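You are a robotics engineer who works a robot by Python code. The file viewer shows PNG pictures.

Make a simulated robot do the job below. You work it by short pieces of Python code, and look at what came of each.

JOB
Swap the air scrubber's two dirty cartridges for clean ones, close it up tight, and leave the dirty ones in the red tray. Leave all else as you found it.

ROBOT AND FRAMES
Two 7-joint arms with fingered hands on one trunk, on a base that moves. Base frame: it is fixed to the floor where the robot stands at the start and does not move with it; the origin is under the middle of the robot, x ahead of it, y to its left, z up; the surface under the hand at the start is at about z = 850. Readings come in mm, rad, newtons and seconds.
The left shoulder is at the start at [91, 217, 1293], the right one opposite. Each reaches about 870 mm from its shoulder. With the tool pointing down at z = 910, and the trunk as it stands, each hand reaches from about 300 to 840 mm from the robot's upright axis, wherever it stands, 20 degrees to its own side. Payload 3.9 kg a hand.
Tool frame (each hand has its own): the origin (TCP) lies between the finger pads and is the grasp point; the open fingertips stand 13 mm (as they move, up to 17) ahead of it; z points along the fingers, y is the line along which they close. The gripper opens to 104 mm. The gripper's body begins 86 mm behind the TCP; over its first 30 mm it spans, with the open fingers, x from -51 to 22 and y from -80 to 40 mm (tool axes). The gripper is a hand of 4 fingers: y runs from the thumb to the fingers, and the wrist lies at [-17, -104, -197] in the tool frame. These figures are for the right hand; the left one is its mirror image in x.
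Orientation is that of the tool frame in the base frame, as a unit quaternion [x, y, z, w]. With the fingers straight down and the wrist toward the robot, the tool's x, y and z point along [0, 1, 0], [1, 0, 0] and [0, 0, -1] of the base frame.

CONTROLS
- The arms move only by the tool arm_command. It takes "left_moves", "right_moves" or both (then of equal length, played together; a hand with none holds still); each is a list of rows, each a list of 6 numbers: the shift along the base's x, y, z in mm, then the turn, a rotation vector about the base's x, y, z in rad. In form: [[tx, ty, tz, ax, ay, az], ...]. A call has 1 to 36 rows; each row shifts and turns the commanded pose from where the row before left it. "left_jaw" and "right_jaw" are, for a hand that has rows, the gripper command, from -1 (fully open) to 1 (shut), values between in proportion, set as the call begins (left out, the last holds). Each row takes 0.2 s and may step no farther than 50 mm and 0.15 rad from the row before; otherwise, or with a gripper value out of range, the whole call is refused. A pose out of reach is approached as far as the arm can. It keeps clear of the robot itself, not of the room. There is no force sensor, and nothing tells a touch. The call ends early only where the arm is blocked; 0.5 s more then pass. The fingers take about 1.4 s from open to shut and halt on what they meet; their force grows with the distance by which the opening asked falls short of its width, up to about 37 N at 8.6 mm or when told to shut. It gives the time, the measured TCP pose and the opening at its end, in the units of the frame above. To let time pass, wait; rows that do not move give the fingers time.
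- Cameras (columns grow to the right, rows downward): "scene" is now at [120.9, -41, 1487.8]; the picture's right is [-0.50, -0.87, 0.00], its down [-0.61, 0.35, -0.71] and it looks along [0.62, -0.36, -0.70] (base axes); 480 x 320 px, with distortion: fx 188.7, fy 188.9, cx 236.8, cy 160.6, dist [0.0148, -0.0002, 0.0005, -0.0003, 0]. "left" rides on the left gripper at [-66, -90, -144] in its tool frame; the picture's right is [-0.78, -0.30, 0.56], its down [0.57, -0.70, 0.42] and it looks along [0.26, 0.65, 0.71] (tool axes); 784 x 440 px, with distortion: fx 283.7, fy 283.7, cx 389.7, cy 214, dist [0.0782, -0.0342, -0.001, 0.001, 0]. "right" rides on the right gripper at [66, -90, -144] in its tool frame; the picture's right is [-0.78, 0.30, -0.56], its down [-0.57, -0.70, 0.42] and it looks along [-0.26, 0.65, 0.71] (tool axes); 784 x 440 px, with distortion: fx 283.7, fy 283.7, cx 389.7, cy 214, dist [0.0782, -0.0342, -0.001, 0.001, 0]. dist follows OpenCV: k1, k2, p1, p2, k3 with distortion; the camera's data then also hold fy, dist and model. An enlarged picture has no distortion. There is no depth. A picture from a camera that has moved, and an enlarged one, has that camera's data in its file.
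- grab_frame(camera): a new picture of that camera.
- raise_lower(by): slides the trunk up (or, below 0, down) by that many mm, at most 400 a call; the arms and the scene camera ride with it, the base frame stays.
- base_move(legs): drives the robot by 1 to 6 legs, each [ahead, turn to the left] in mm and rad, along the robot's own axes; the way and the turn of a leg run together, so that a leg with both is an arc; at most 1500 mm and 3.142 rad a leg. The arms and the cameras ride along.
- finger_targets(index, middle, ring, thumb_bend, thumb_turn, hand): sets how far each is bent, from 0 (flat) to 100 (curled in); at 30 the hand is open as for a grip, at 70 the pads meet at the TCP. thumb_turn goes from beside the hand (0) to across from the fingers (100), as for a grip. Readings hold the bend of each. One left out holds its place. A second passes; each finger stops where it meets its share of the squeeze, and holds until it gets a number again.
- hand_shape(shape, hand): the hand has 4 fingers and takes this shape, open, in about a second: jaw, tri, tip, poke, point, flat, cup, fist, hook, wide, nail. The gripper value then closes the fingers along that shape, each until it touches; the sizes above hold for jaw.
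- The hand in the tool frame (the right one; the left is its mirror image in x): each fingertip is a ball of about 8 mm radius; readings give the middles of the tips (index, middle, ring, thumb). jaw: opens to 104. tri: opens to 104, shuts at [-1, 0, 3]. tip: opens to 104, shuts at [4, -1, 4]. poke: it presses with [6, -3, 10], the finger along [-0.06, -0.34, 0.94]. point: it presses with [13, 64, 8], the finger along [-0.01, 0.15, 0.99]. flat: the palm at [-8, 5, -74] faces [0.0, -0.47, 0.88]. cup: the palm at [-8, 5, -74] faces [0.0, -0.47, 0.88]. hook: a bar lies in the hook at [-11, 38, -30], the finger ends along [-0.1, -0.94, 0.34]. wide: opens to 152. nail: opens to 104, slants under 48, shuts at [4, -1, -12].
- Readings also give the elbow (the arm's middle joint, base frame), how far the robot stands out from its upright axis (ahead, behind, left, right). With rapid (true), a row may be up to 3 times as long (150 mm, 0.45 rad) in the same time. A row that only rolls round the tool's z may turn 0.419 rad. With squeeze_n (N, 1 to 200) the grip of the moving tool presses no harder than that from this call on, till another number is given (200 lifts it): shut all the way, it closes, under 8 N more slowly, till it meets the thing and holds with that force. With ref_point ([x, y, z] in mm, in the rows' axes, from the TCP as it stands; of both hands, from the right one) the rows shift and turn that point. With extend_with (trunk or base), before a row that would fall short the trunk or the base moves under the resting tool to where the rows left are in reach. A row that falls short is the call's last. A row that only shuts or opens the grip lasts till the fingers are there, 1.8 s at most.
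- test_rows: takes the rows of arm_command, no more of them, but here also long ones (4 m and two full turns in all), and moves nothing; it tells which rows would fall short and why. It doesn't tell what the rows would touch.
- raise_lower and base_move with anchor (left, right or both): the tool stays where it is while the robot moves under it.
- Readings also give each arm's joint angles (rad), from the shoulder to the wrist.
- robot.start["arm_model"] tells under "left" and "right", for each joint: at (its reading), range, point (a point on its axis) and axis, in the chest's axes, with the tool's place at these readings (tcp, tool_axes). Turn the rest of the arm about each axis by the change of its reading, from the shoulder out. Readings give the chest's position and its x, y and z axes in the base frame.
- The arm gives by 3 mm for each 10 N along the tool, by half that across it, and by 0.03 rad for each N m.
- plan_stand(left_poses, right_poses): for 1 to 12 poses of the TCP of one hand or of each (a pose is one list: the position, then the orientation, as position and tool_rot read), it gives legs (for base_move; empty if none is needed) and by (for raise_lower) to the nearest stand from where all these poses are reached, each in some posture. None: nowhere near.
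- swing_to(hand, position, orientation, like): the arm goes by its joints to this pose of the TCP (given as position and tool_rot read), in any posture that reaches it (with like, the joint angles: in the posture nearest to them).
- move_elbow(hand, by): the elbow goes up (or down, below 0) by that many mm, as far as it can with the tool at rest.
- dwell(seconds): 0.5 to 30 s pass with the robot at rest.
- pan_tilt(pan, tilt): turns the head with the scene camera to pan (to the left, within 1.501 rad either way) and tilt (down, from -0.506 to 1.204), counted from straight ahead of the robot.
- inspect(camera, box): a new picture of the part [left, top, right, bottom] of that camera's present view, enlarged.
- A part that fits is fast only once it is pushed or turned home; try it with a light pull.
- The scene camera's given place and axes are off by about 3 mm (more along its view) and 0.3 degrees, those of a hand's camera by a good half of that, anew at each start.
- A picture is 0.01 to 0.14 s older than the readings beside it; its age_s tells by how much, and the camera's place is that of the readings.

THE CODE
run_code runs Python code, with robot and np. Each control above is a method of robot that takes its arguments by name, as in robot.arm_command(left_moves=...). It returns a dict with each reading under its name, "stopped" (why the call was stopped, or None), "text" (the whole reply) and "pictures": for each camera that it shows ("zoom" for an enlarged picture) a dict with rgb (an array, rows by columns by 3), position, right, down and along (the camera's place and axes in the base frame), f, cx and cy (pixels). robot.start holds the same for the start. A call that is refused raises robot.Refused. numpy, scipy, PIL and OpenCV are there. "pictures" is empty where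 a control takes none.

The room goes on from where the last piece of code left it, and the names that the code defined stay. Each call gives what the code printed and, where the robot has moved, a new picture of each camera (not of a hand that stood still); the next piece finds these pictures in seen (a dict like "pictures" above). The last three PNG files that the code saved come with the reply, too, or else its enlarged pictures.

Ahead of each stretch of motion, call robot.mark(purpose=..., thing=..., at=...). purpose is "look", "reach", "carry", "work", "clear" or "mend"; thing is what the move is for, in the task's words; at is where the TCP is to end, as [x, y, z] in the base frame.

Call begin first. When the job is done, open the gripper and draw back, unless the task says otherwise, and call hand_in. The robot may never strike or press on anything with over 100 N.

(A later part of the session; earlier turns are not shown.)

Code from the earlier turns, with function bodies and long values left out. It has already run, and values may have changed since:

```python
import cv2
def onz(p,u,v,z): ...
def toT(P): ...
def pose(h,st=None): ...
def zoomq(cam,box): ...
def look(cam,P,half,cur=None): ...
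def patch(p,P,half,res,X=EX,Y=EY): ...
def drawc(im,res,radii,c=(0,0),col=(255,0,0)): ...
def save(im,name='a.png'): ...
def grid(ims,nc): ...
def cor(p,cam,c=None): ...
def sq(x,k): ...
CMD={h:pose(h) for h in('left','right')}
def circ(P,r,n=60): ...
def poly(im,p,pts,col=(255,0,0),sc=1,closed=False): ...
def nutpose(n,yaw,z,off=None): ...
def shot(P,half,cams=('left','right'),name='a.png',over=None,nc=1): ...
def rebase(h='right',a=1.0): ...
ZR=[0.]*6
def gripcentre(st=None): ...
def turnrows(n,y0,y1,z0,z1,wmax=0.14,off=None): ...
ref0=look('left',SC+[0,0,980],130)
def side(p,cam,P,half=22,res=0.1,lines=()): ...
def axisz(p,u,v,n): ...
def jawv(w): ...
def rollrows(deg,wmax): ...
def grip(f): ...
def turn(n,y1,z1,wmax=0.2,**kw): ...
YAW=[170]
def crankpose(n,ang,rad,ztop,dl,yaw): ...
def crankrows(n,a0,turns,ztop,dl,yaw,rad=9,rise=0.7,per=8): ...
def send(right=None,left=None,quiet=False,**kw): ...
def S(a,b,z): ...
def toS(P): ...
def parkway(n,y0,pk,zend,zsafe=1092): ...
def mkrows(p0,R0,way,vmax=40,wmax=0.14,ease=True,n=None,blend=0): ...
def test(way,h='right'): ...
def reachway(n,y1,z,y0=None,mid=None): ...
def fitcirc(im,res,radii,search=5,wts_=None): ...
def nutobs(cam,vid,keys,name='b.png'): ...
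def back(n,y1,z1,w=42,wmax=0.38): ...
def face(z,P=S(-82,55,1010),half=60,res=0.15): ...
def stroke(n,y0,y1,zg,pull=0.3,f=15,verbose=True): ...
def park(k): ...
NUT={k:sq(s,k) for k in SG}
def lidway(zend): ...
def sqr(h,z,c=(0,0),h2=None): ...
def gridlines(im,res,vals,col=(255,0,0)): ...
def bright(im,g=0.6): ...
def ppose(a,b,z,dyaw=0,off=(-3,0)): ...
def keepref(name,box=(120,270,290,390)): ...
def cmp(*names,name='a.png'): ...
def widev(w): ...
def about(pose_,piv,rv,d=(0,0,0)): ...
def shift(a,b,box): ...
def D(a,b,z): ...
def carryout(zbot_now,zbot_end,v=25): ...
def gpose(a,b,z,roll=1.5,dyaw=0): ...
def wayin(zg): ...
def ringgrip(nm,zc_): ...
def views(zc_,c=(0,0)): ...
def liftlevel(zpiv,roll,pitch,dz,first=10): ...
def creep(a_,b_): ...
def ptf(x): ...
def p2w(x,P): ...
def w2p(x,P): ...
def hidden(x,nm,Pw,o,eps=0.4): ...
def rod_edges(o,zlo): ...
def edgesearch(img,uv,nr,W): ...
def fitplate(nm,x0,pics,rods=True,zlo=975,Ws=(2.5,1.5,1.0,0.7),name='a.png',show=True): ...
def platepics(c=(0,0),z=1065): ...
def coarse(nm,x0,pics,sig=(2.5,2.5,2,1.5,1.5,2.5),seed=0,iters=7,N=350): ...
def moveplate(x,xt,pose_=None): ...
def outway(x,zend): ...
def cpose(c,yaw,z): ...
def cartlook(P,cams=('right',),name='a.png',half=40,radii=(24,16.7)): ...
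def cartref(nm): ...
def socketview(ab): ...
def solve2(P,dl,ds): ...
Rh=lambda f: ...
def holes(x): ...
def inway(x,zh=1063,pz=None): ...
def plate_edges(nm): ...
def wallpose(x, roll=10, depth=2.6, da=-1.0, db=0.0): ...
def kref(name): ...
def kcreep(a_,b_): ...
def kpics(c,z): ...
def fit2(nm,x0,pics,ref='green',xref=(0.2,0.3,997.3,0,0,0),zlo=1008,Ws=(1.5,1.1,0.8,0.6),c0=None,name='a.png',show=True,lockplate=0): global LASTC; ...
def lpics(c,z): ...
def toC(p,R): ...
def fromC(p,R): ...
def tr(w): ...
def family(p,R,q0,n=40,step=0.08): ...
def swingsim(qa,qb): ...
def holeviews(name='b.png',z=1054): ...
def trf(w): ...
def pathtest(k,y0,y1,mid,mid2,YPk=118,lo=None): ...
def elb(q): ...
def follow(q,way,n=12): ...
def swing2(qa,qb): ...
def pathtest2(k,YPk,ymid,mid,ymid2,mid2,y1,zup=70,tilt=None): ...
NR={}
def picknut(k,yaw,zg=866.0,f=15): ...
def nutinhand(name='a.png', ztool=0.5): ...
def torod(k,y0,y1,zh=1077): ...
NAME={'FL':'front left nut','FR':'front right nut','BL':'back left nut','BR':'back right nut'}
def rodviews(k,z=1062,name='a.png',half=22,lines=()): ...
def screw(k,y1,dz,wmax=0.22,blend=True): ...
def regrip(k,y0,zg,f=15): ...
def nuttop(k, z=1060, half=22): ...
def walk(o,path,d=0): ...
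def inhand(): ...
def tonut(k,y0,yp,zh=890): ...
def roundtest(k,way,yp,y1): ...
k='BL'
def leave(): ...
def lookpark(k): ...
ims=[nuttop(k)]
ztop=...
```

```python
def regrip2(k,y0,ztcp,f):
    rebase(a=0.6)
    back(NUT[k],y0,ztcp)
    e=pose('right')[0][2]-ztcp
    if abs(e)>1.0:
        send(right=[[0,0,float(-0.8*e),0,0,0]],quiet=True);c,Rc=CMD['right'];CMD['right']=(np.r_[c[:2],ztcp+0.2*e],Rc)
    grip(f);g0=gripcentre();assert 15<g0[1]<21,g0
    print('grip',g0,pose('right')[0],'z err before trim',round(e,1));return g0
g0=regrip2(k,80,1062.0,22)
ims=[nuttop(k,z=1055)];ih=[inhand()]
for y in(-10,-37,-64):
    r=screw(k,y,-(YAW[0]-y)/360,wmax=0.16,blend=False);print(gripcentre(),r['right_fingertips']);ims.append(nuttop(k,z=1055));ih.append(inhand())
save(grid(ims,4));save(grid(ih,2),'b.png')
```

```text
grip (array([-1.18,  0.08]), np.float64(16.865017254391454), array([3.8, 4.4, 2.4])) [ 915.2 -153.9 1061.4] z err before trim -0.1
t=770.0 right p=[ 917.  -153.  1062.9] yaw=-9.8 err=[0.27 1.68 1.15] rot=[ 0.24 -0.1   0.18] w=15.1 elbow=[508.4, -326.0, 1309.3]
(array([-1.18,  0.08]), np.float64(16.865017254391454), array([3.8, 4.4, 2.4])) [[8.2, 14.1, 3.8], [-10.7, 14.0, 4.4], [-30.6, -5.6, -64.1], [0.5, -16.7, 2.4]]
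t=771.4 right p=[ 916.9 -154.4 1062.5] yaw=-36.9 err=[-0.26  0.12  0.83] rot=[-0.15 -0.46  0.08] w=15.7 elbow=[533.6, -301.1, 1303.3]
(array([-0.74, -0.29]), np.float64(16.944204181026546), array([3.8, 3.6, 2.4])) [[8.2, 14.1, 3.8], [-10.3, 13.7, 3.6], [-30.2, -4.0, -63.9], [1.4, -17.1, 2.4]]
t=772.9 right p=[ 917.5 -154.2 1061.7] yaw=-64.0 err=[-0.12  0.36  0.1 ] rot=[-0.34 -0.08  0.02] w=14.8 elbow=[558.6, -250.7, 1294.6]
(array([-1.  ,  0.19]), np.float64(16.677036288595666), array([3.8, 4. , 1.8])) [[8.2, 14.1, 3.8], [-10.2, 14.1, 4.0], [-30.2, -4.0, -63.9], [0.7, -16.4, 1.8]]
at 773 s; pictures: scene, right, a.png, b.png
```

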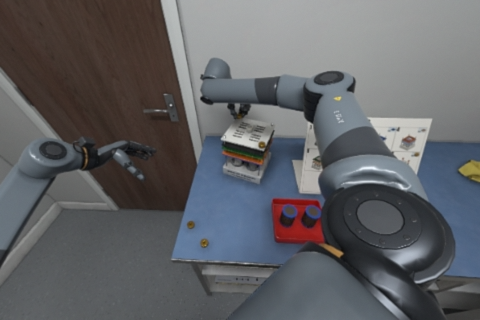

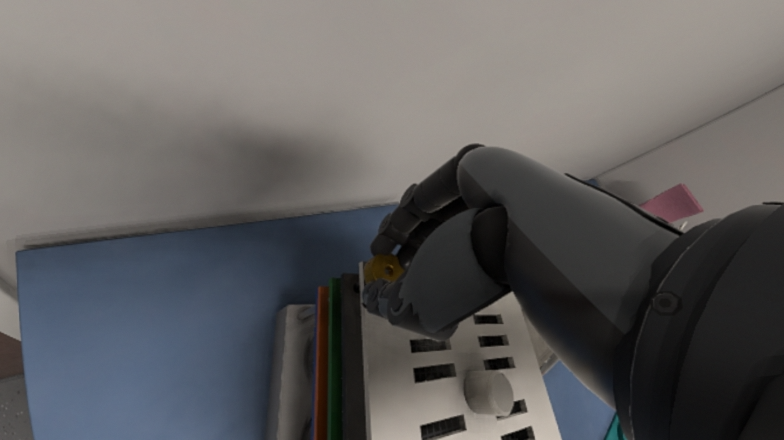

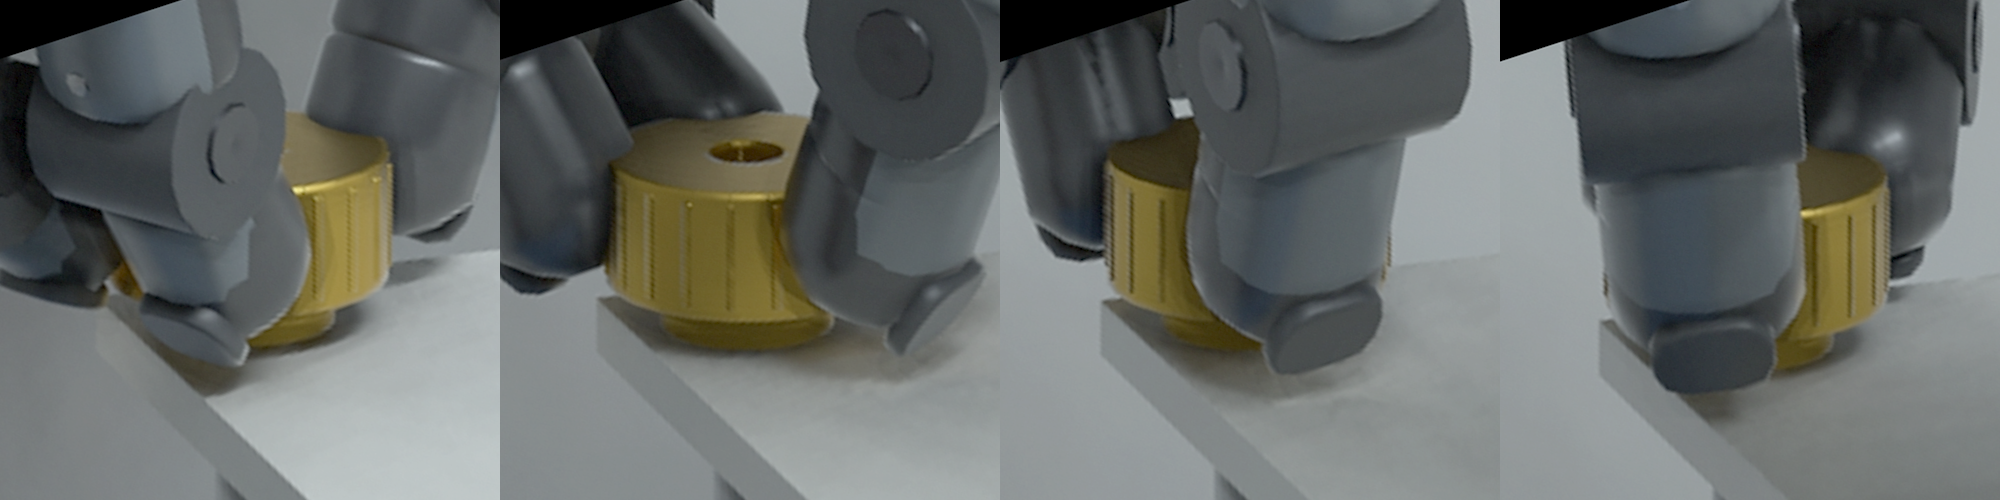

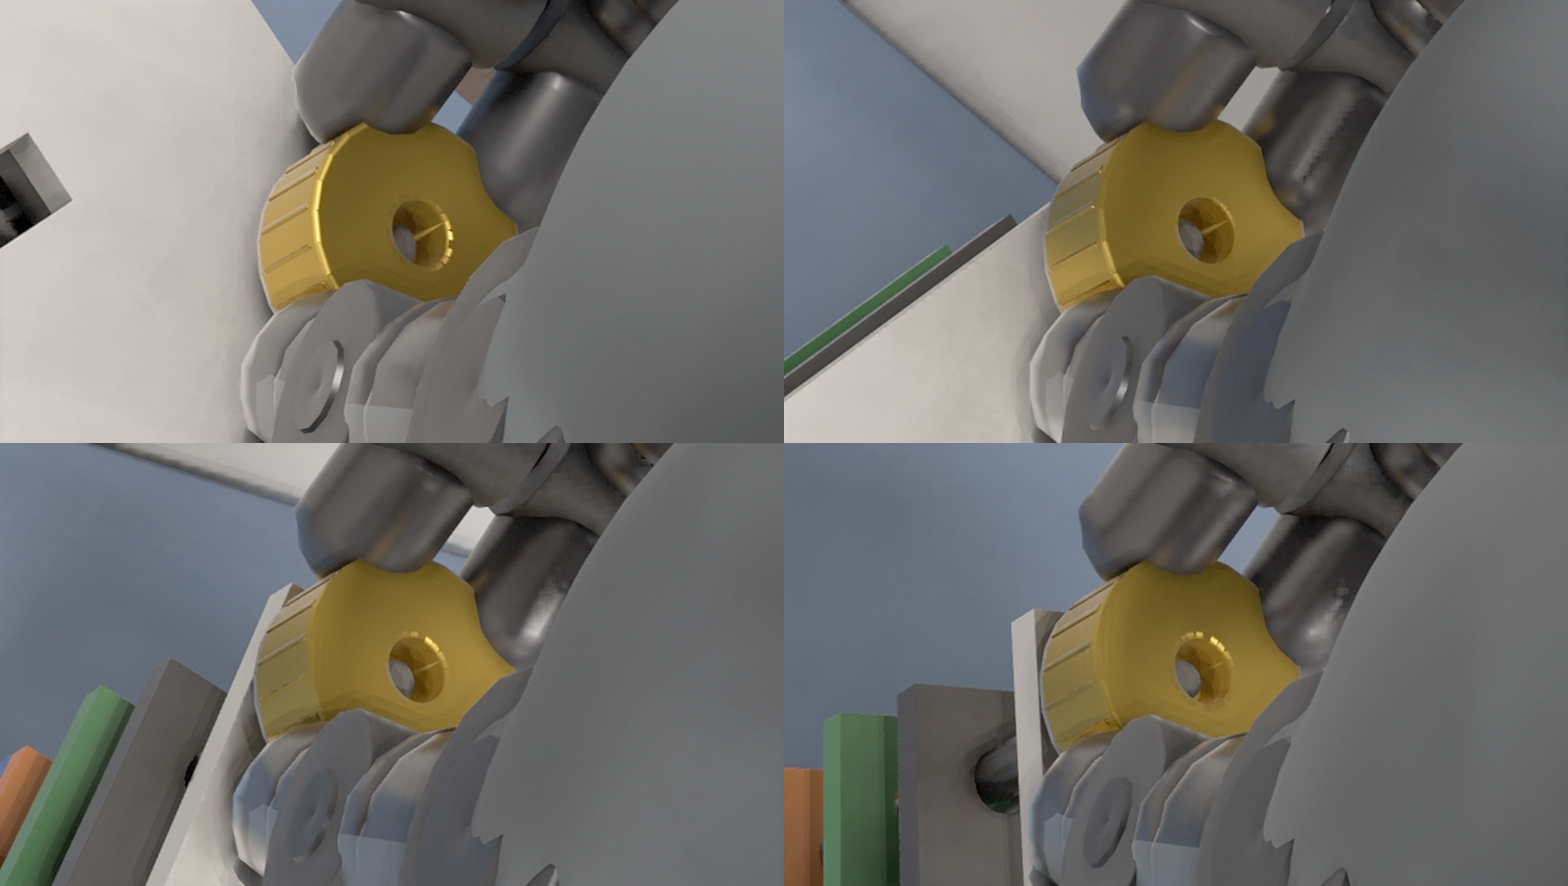

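```python
r=screw(k,-100,-0.1,wmax=0.16,blend=False);print(gripcentre());ih2=inhand()
save(grid([nuttop(kk,z=1055) for kk in('FR','FL','BR','BL')],4));save(grid([ih[0],ih2],2),'b.png')
```

```text
t=774.5 right p=[ 918.9 -155.5 1062.6] yaw=-99.9 err=[ 0.79 -0.57  1.1 ] rot=[-0.1   0.12  0.13] w=14.7 elbow=[579.1, -149.8, 1271.5]
(array([-1.26,  0.25]), np.float64(16.76788340816644), array([3.8, 2.4, 1.8]))
at 774 s; pictures: scene, right, a.png, b.png
```

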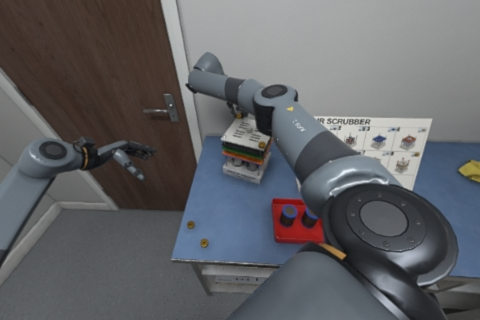

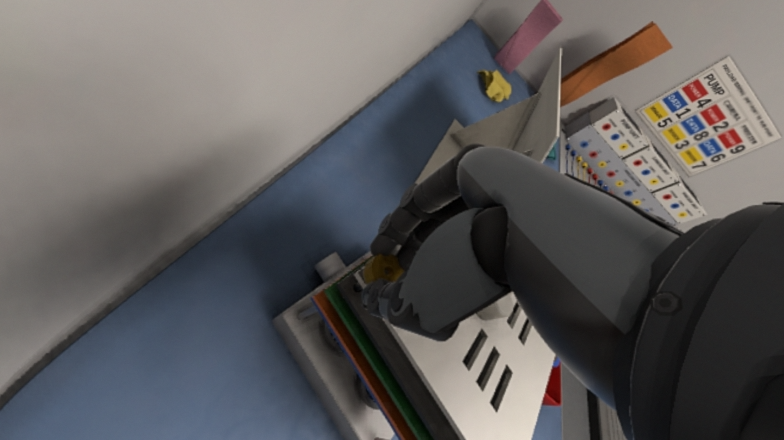

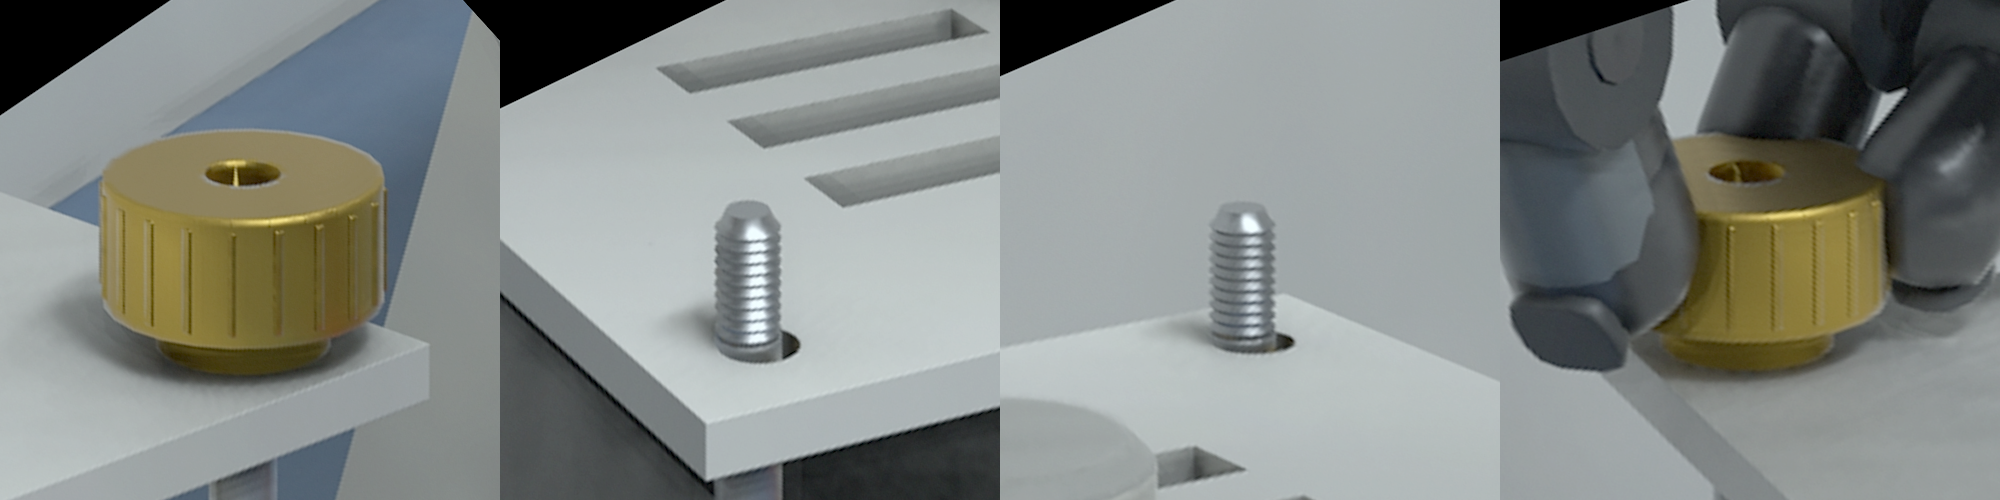

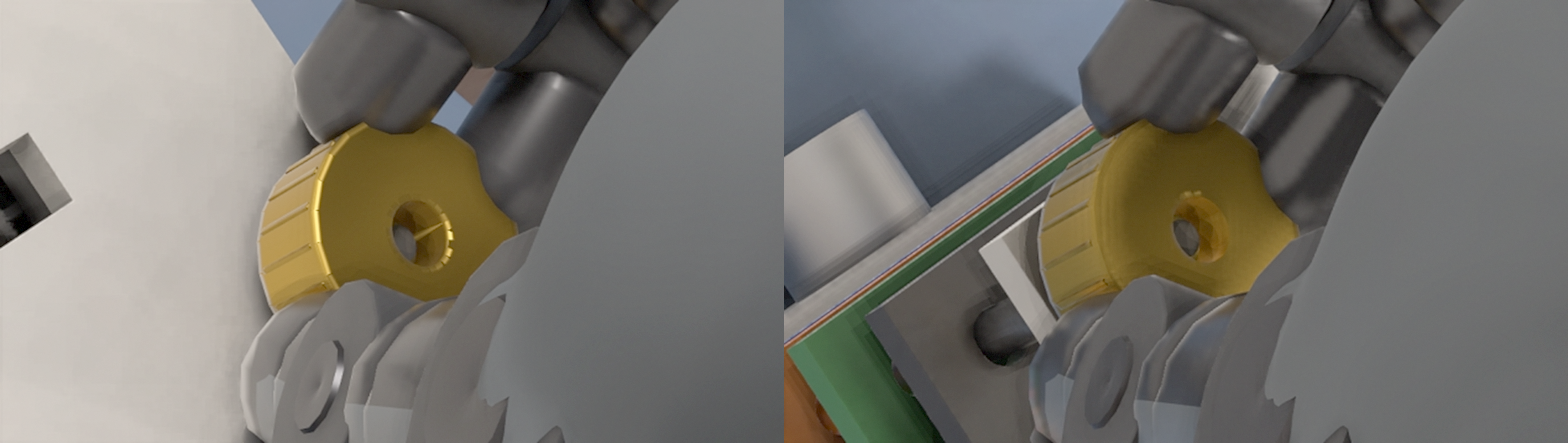

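```python
now=look('left',S(0,0,975),125)
def vshift(pa,pb,P,half=14):
    A=cv2.cvtColor(bright(side(pa,'left',P,half=half,res=0.1)),cv2.COLOR_RGB2GRAY).astype(np.float32);B=cv2.cvtColor(bright(side(pb,'left',P,half=half,res=0.1)),cv2.COLOR_RGB2GRAY).astype(np.float32)
    Ag,Bg=[np.hypot(*np.gradient(cv2.GaussianBlur(I,(0,0),3))) for I in(A,B)]
    m=cv2.matchTemplate(Bg,Ag[45:-45,45:-45],cv2.TM_CCOEFF_NORMED);i,j=np.unravel_index(m.argmax(),m.shape)
    return (round((j-45)*0.1,1),round(-(i-45)*0.1,1),round(float(m.max()),2)),A,B
ims=[[],[]]
for nm_,P in(('base',S(-84,84,897)),('rodfoot',S(-71.7,71.7,897)),('blue',S(-82,82,970)),('green',S(-82,82,999)),('black',S(-82,82,1017)),('lid',S(-82,82,1045)),('nutFR',np.r_[NUT['FR'][:2],1058]),('lidFR',S(-82,-82,1045)),('rodfootFR',S(-71.7,-71.7,897))):
    res,A,B=vshift(ref0,now,P);print(nm_,res);ims[0].append(np.dstack([A]*3).astype(np.uint8));ims[1].append(np.dstack([B]*3).astype(np.uint8))
save(grid(ims[0][:6]+ims[1][:6],6));save(grid([bright(ref0['rgb']),bright(now['rgb'])],2),'b.png')
```

```text
base (np.float64(-0.6), np.float64(1.2), 0.97)
rodfoot (np.float64(-0.6), np.float64(1.1), 0.97)
blue (np.float64(-0.3), np.float64(1.5), 0.81)
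green (np.float64(-0.7), np.float64(0.6), 0.78)
black (np.float64(-0.4), np.float64(1.3), 0.65)
lid (np.float64(0.3), np.float64(0.7), 0.51)
nutFR (np.float64(-1.5), np.float64(0.4), 0.47)
lidFR (np.float64(-1.5), np.float64(-0.1), 0.61)
rodfootFR (np.float64(-1.1), np.float64(0.6), 0.95)
at 774 s; pictures: a.png, b.png
```

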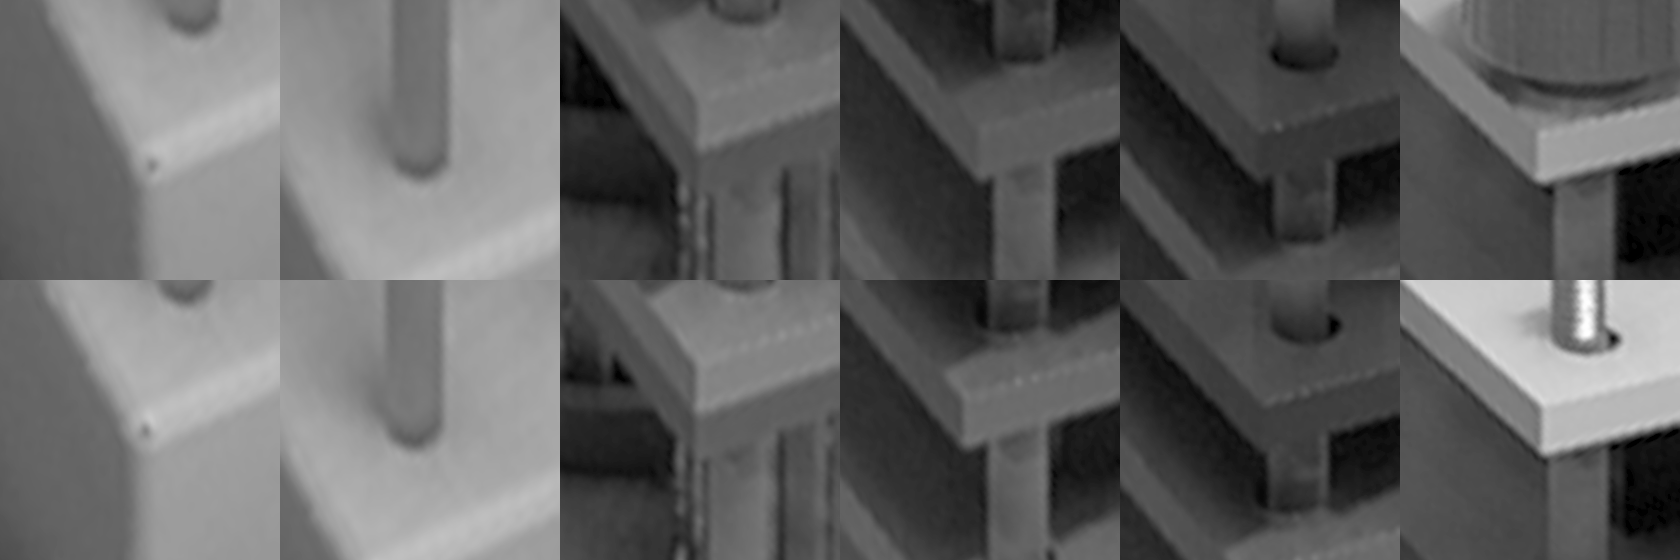

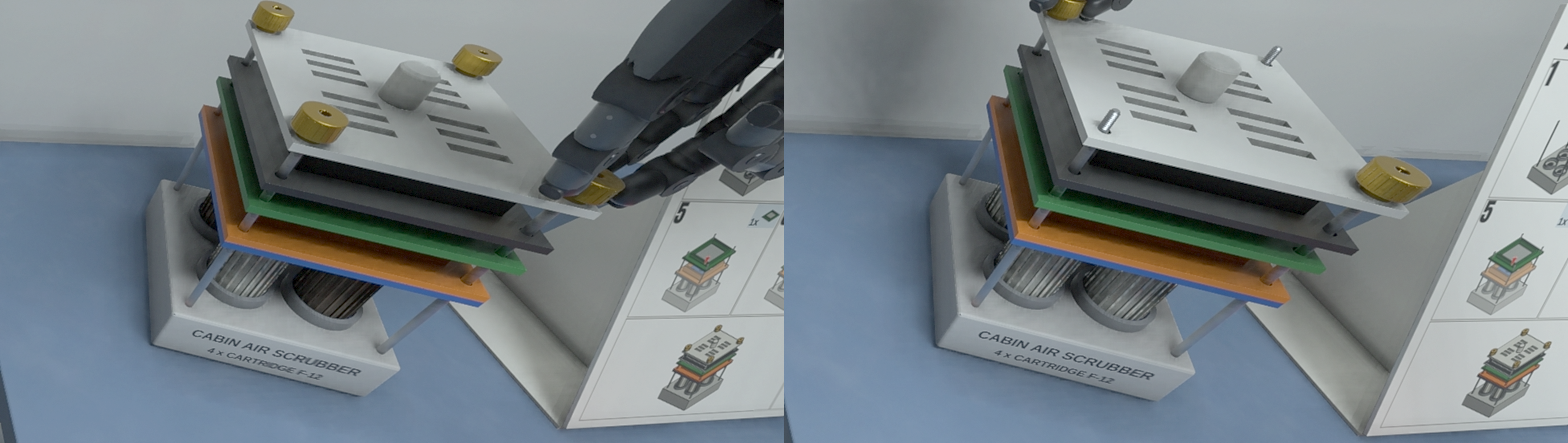

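```python
g0=regrip2(k,80,1061.7,20)
ih=[inhand()];ims=[grid([nuttop('FL',z=1055),nuttop('BL',z=1055)],2)]
for y in(40,0):
    r=screw(k,y,-(YAW[0]-y)/360,wmax=0.16,blend=False);print(gripcentre(),r['right_fingertips']);ih.append(inhand());ims.append(grid([nuttop('FL',z=1055),nuttop('BL',z=1055)],2))
save(grid(ims,2));save(grid(ih,2),'b.png')
```

```text
grip (array([-3.51, -0.58]), np.float64(17.638269026738936), array([4.5, 3.5, 2.1])) [ 915.1 -153.2 1063.4] z err before trim 0.3
t=780.9 right p=[ 915.7 -153.2 1062.1] yaw=40.1 err=[-0.61  2.21  0.51] rot=[ 0.1  -0.05  0.1 ] w=15.8 elbow=[508.7, -329.7, 1302.4]
(array([-0.85, -0.  ]), np.float64(16.396882195157342), array([3.1, 3.7, 3.4])) [[8.3, 13.6, 3.1], [-10.3, 13.4, 3.7], [-30.0, -5.2, -63.6], [-0.8, -16.4, 3.4]]
t=782.6 right p=[ 916.4 -153.8 1062.4] yaw=-0.0 err=[-0.19  1.    0.92] rot=[ 0.24 -0.24  0.  ] w=15.7 elbow=[501.7, -332.9, 1313.5]
(array([-2.58, -0.26]), np.float64(17.622062689717172), array([3.1, 4.4, 1.7])) [[8.3, 13.6, 3.1], [-11.4, 15.0, 4.4], [-30.0, -5.2, -63.6], [-0.9, -17.8, 1.7]]
at 783 s; pictures: scene, right, a.png, b.png
```

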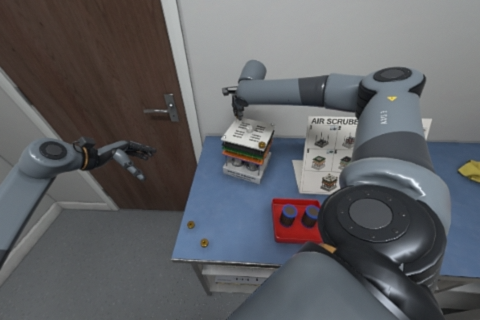

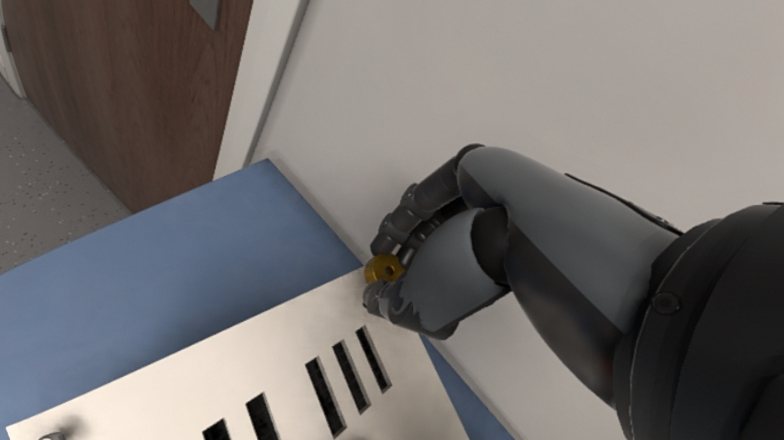

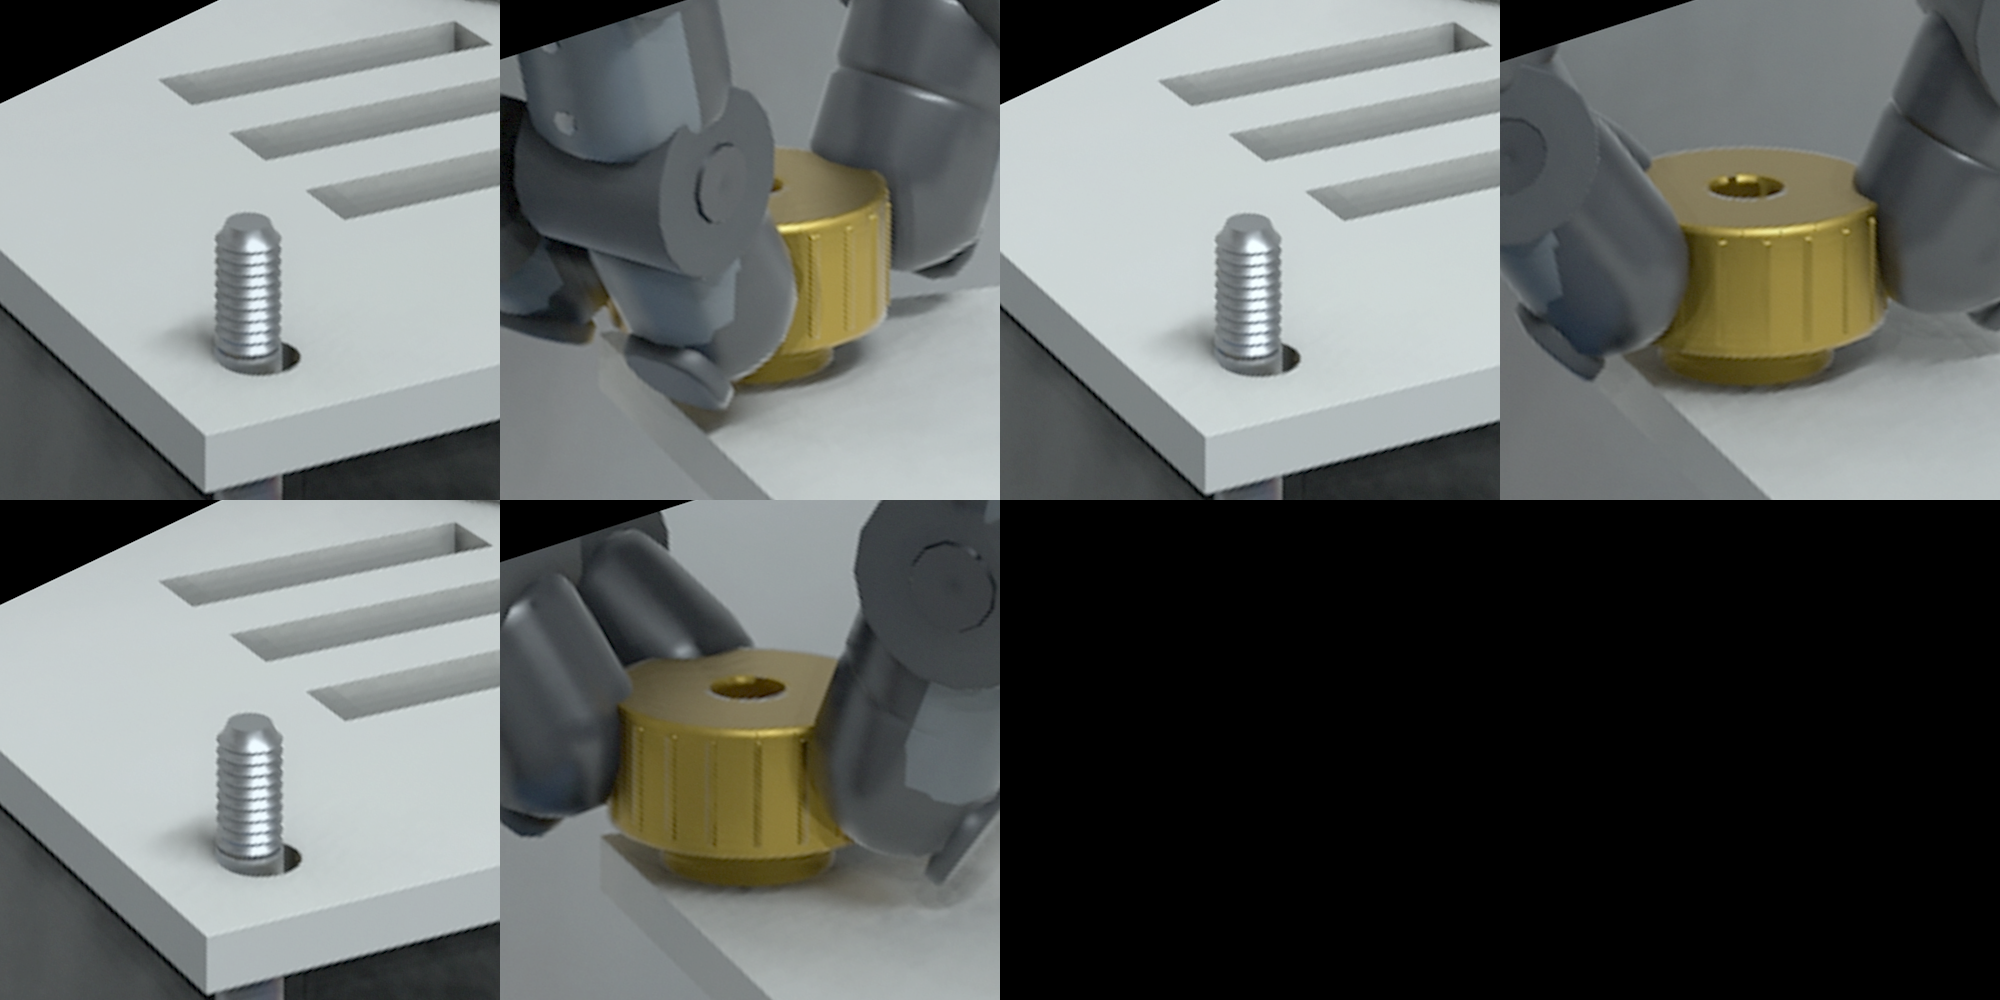

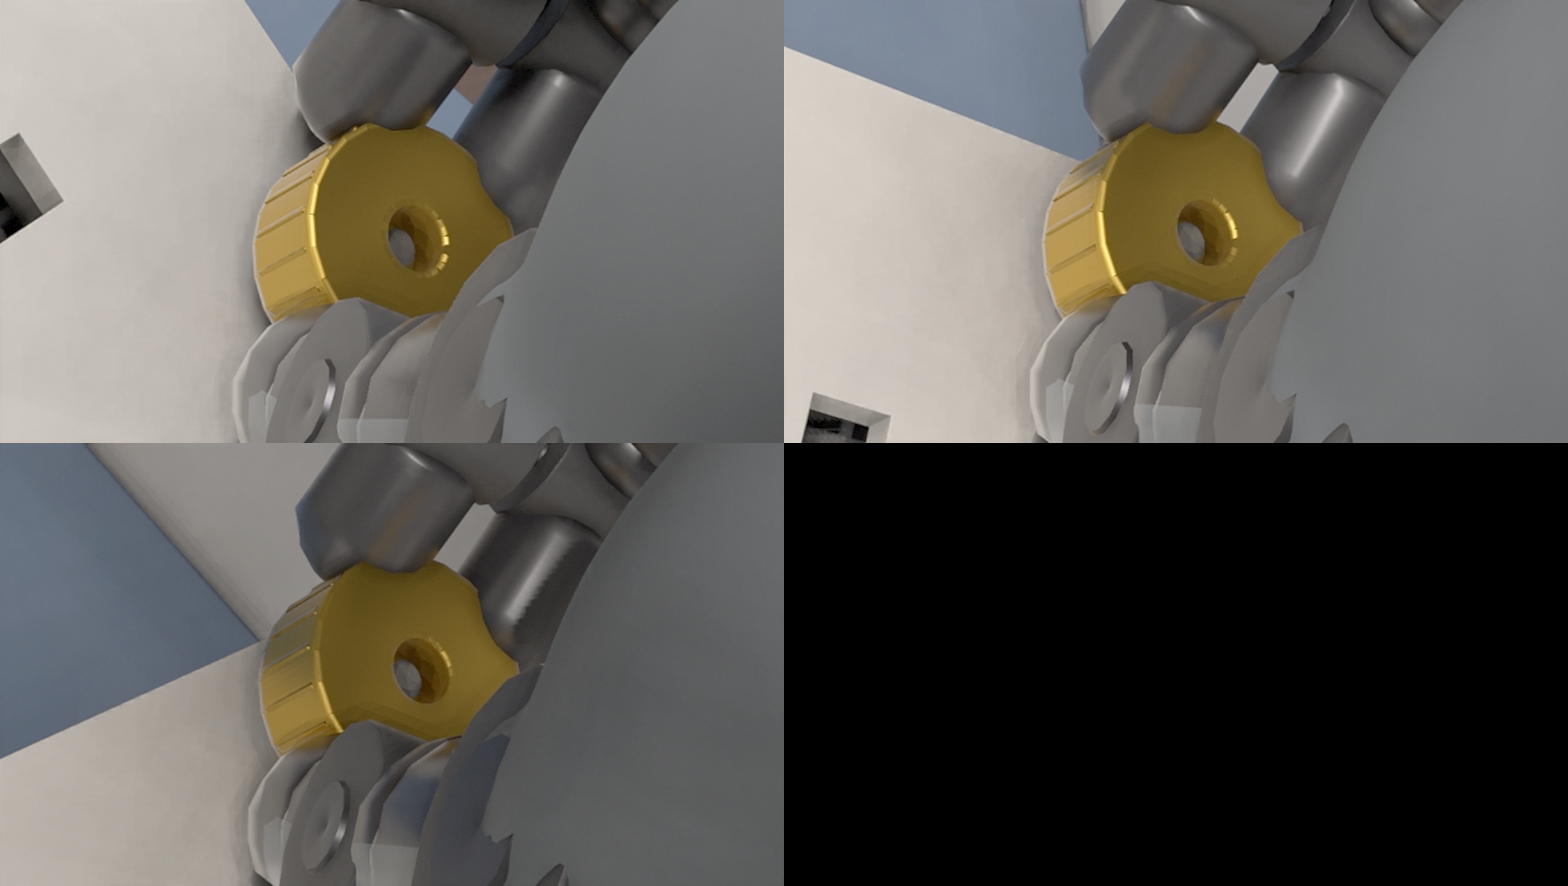

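```python
ih=[ih[0],ih[-1]];ims=[]
for y in(-45,-95):
    r=screw(k,y,-(YAW[0]-y)/360,wmax=0.16,blend=False);print(gripcentre(),r['right_fingertips']);ih.append(inhand());ims.append(grid([nuttop('FL',z=1055),nuttop('BL',z=1055)],2))
save(grid(ims,2));save(grid(ih,2),'b.png')
```

```text
t=784.2 right p=[ 916.8 -153.1 1061.2] yaw=-44.6 err=[-0.49  1.41 -0.15] rot=[ 0.07 -0.47  0.39] w=16.4 elbow=[538.9, -289.9, 1297.8]
(array([-0.83, -0.54]), np.float64(17.54776778944681), array([4.2, 2.7, 2.7])) [[8.7, 14.2, 4.2], [-10.8, 13.9, 2.7], [-29.6, -4.7, -64.1], [0.9, -18.0, 2.7]]
t=786.1 right p=[ 918.  -155.2 1061. ] yaw=-95.0 err=[-0.05 -0.34 -0.21] rot=[-0.12 -0.22 -0.04] w=16.2 elbow=[579.5, -173.0, 1270.7]
(array([-0.22,  0.31]), np.float64(17.218289756532872), array([2.8, 2.7, 1.2])) [[7.7, 15.6, 2.8], [-10.8, 13.9, 2.7], [-29.6, -4.7, -64.1], [0.2, -16.9, 1.2]]
at 786 s; pictures: scene, right, a.png, b.png
```

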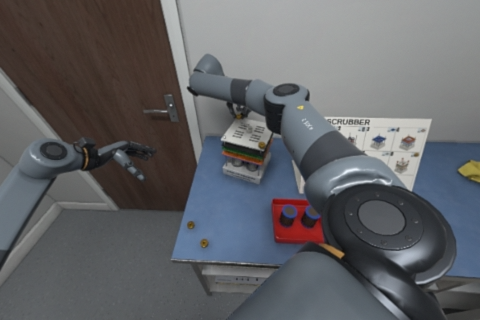

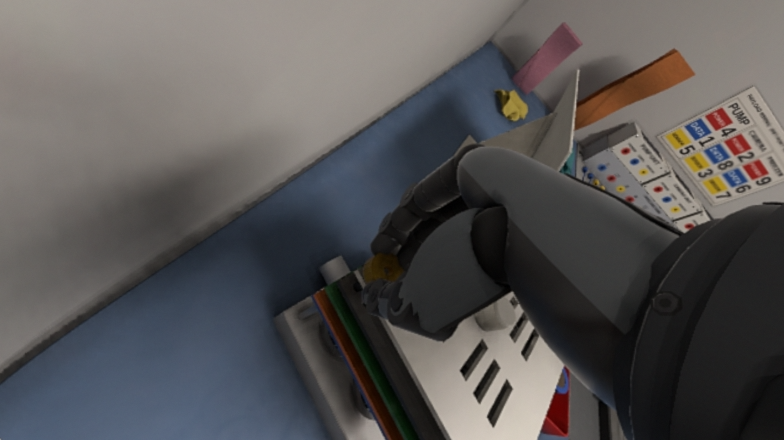

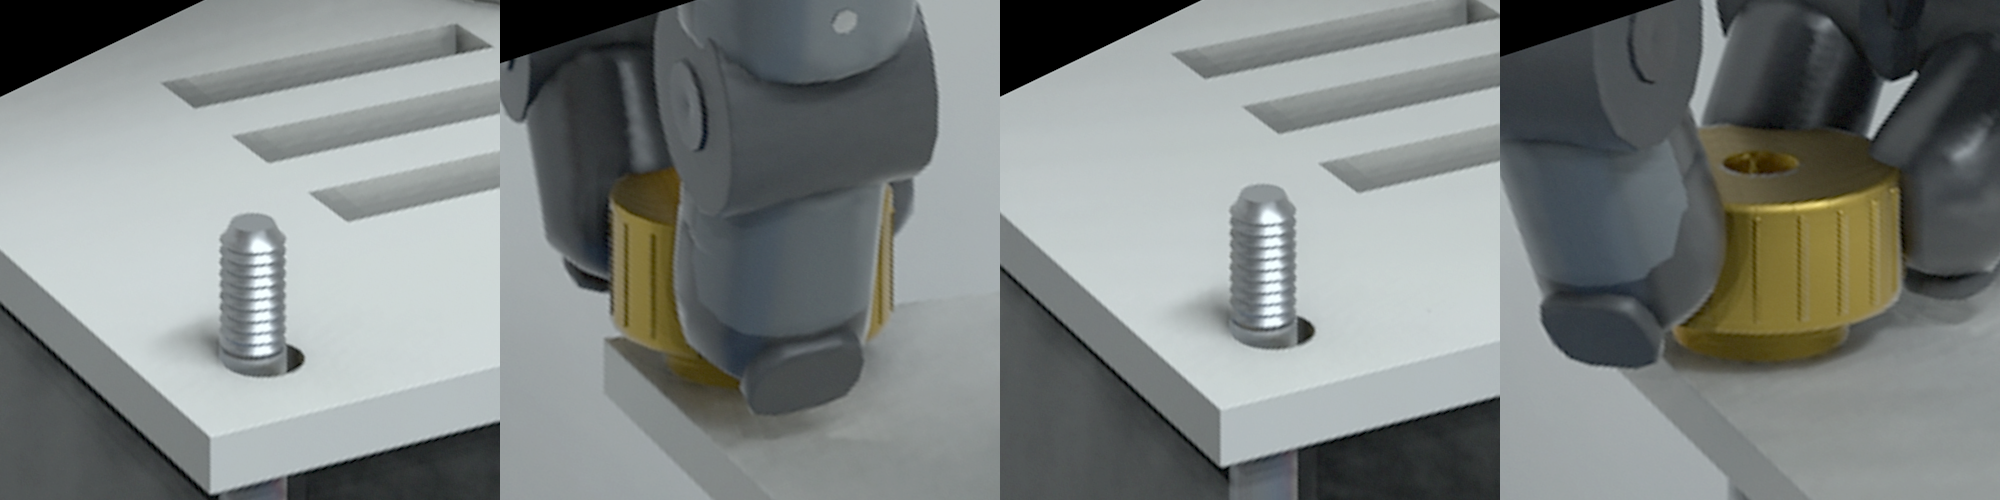

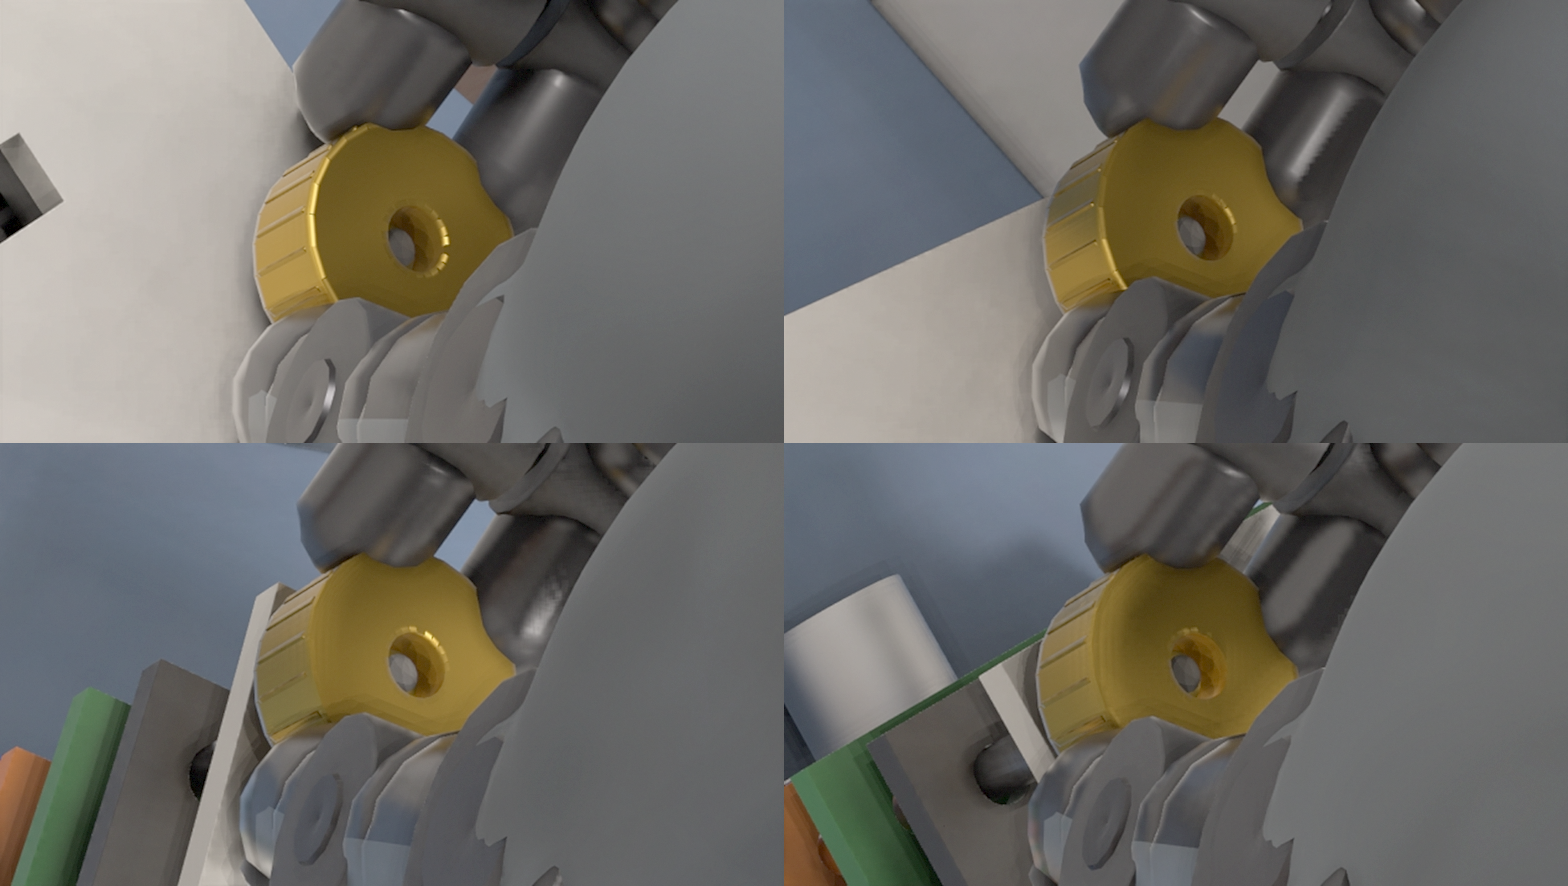

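```python
kprev='BL';k='FL';way=tonut(k,-95,115);t=roundtest(k,way,115,215);print(t);assert t=='OK'
leave()
robot.mark(purpose='reach',thing=NAME[k],at=[float(v) for v in nutpose(NR[k],115,866)[0]])
r=send(right=mkrows(*CMD['right'],way,40,0.149,True,blend=0.6));YAW[0]=115;print(r['right_joint angles'])
im,d=lookpark(k);save(im,'b.png')
save(grid([nuttop(kk,z=1055) for kk in('FR','FL','BR','BL')],4))
now=look('left',S(0,0,975),140)
for nm_,P in(('base',S(-84,84,897)),('rodfoot',S(-71.7,71.7,897)),('rodfootFR',S(-71.7,-71.7,897)),('rodfootBL',S(71.7,71.7,897)),('nutFR',np.r_[NUT['FR'][:2],1058]),('nutBL',np.r_[NUT['BL'][:2],1058]),('knob',S(0,0,1062))):
    print(nm_,vshift(ref0,now,P,half=18)[0])
```

```text
OK
t=794.8 right p=[587.5 106.6 891.2] yaw=115.1 err=[-0.88  1.45  1.2 ] rot=[-0.05  0.22  0.07] w=43.1 elbow=[547.4, -281.6, 1246.4]
[1.077, 1.206, -1.443, 2.033, 1.806, -0.675, -0.805]
FL [-0.   -0.32]
base (np.float64(0.1), np.float64(0.8), 0.95)
rodfoot (np.float64(0.1), np.float64(0.8), 0.94)
rodfootFR (np.float64(-0.2), np.float64(0.1), 0.47)
rodfootBL (np.float64(0.4), np.float64(0.6), 0.91)
nutFR (np.float64(0.2), np.float64(0.0), 0.33)
nutBL (np.float64(0.5), np.float64(4.1), 0.85)
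knob (np.float64(1.4), np.float64(-0.1), 0.74)
at 795 s; pictures: scene, right, b.png, a.png
```

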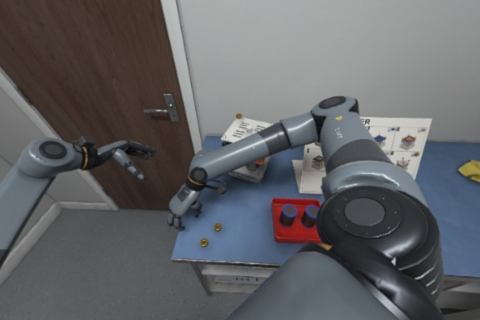

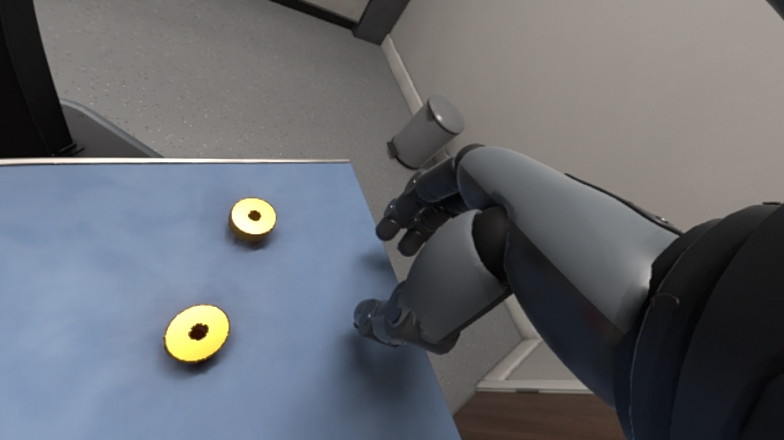

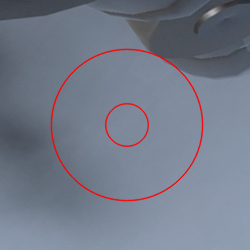

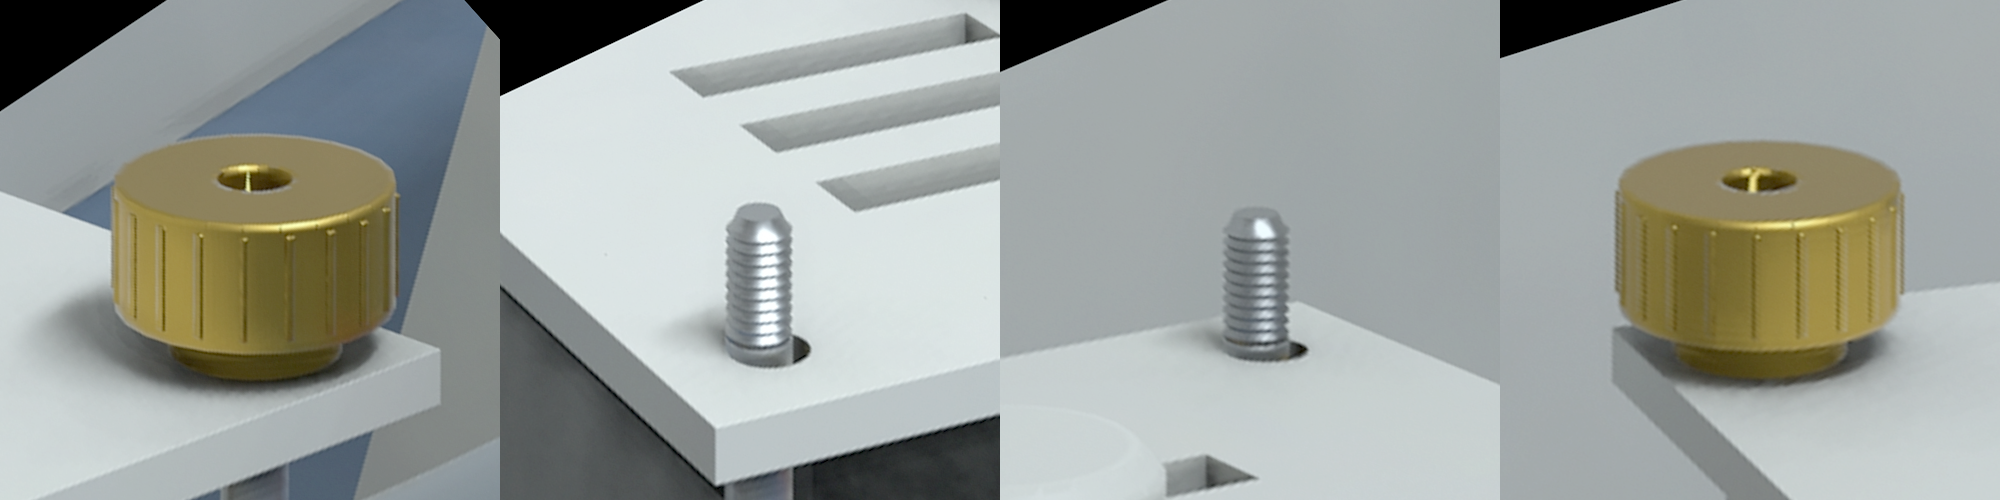

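```python
cur=robot.grab_frame(camera='right')['pictures']['right'];sc=robot.grab_frame(camera='scene')['pictures']['scene']
P1=onz(cor(cur,'right'),198,331,866.5);P2=onz(cor(sc,'scene'),218,226.5,866);print(P1,P2,toT(P1))
ims=[]
for P in(P1,NR['BR']+[0,0,866.5]):
    for cm in('right','scene'):
        z=look(cm,P,24)
        im=patch(cor(z,cm),P,20,0.1);uv=fitcirc(im,0.1,[3.4,12.1],search=5);d=-(np.array(uv)[::-1]-199.5)*0.1;print(cm,P[:2]+d)
        ims.append(drawc(bright(im),0.1,[3.4,12.1],c=d))
        if cm=='right' and P is P1: newFL=np.r_[P[:2]+d,0]
save(grid(ims,4))
zl=look('left',P1,22);zr=look('right',P1,22)
save(grid([bright(zr['rgb'])]+([bright(zl['rgb'])] if zl is not None else [])+[bright(zoomq('scene',[160,190,350,280])['rgb'])],2),'b.png')
```

```text
[555.06  16.1  866.5 ] [554.41  14.96 866.  ] [527.02 174.93 866.5 ]
right [555.96  16.35]
scene [555.08  16.2 ]
right [515.19  67.72]
scene [514.19  68.  ]
at 795 s; pictures: a.png, b.png
```

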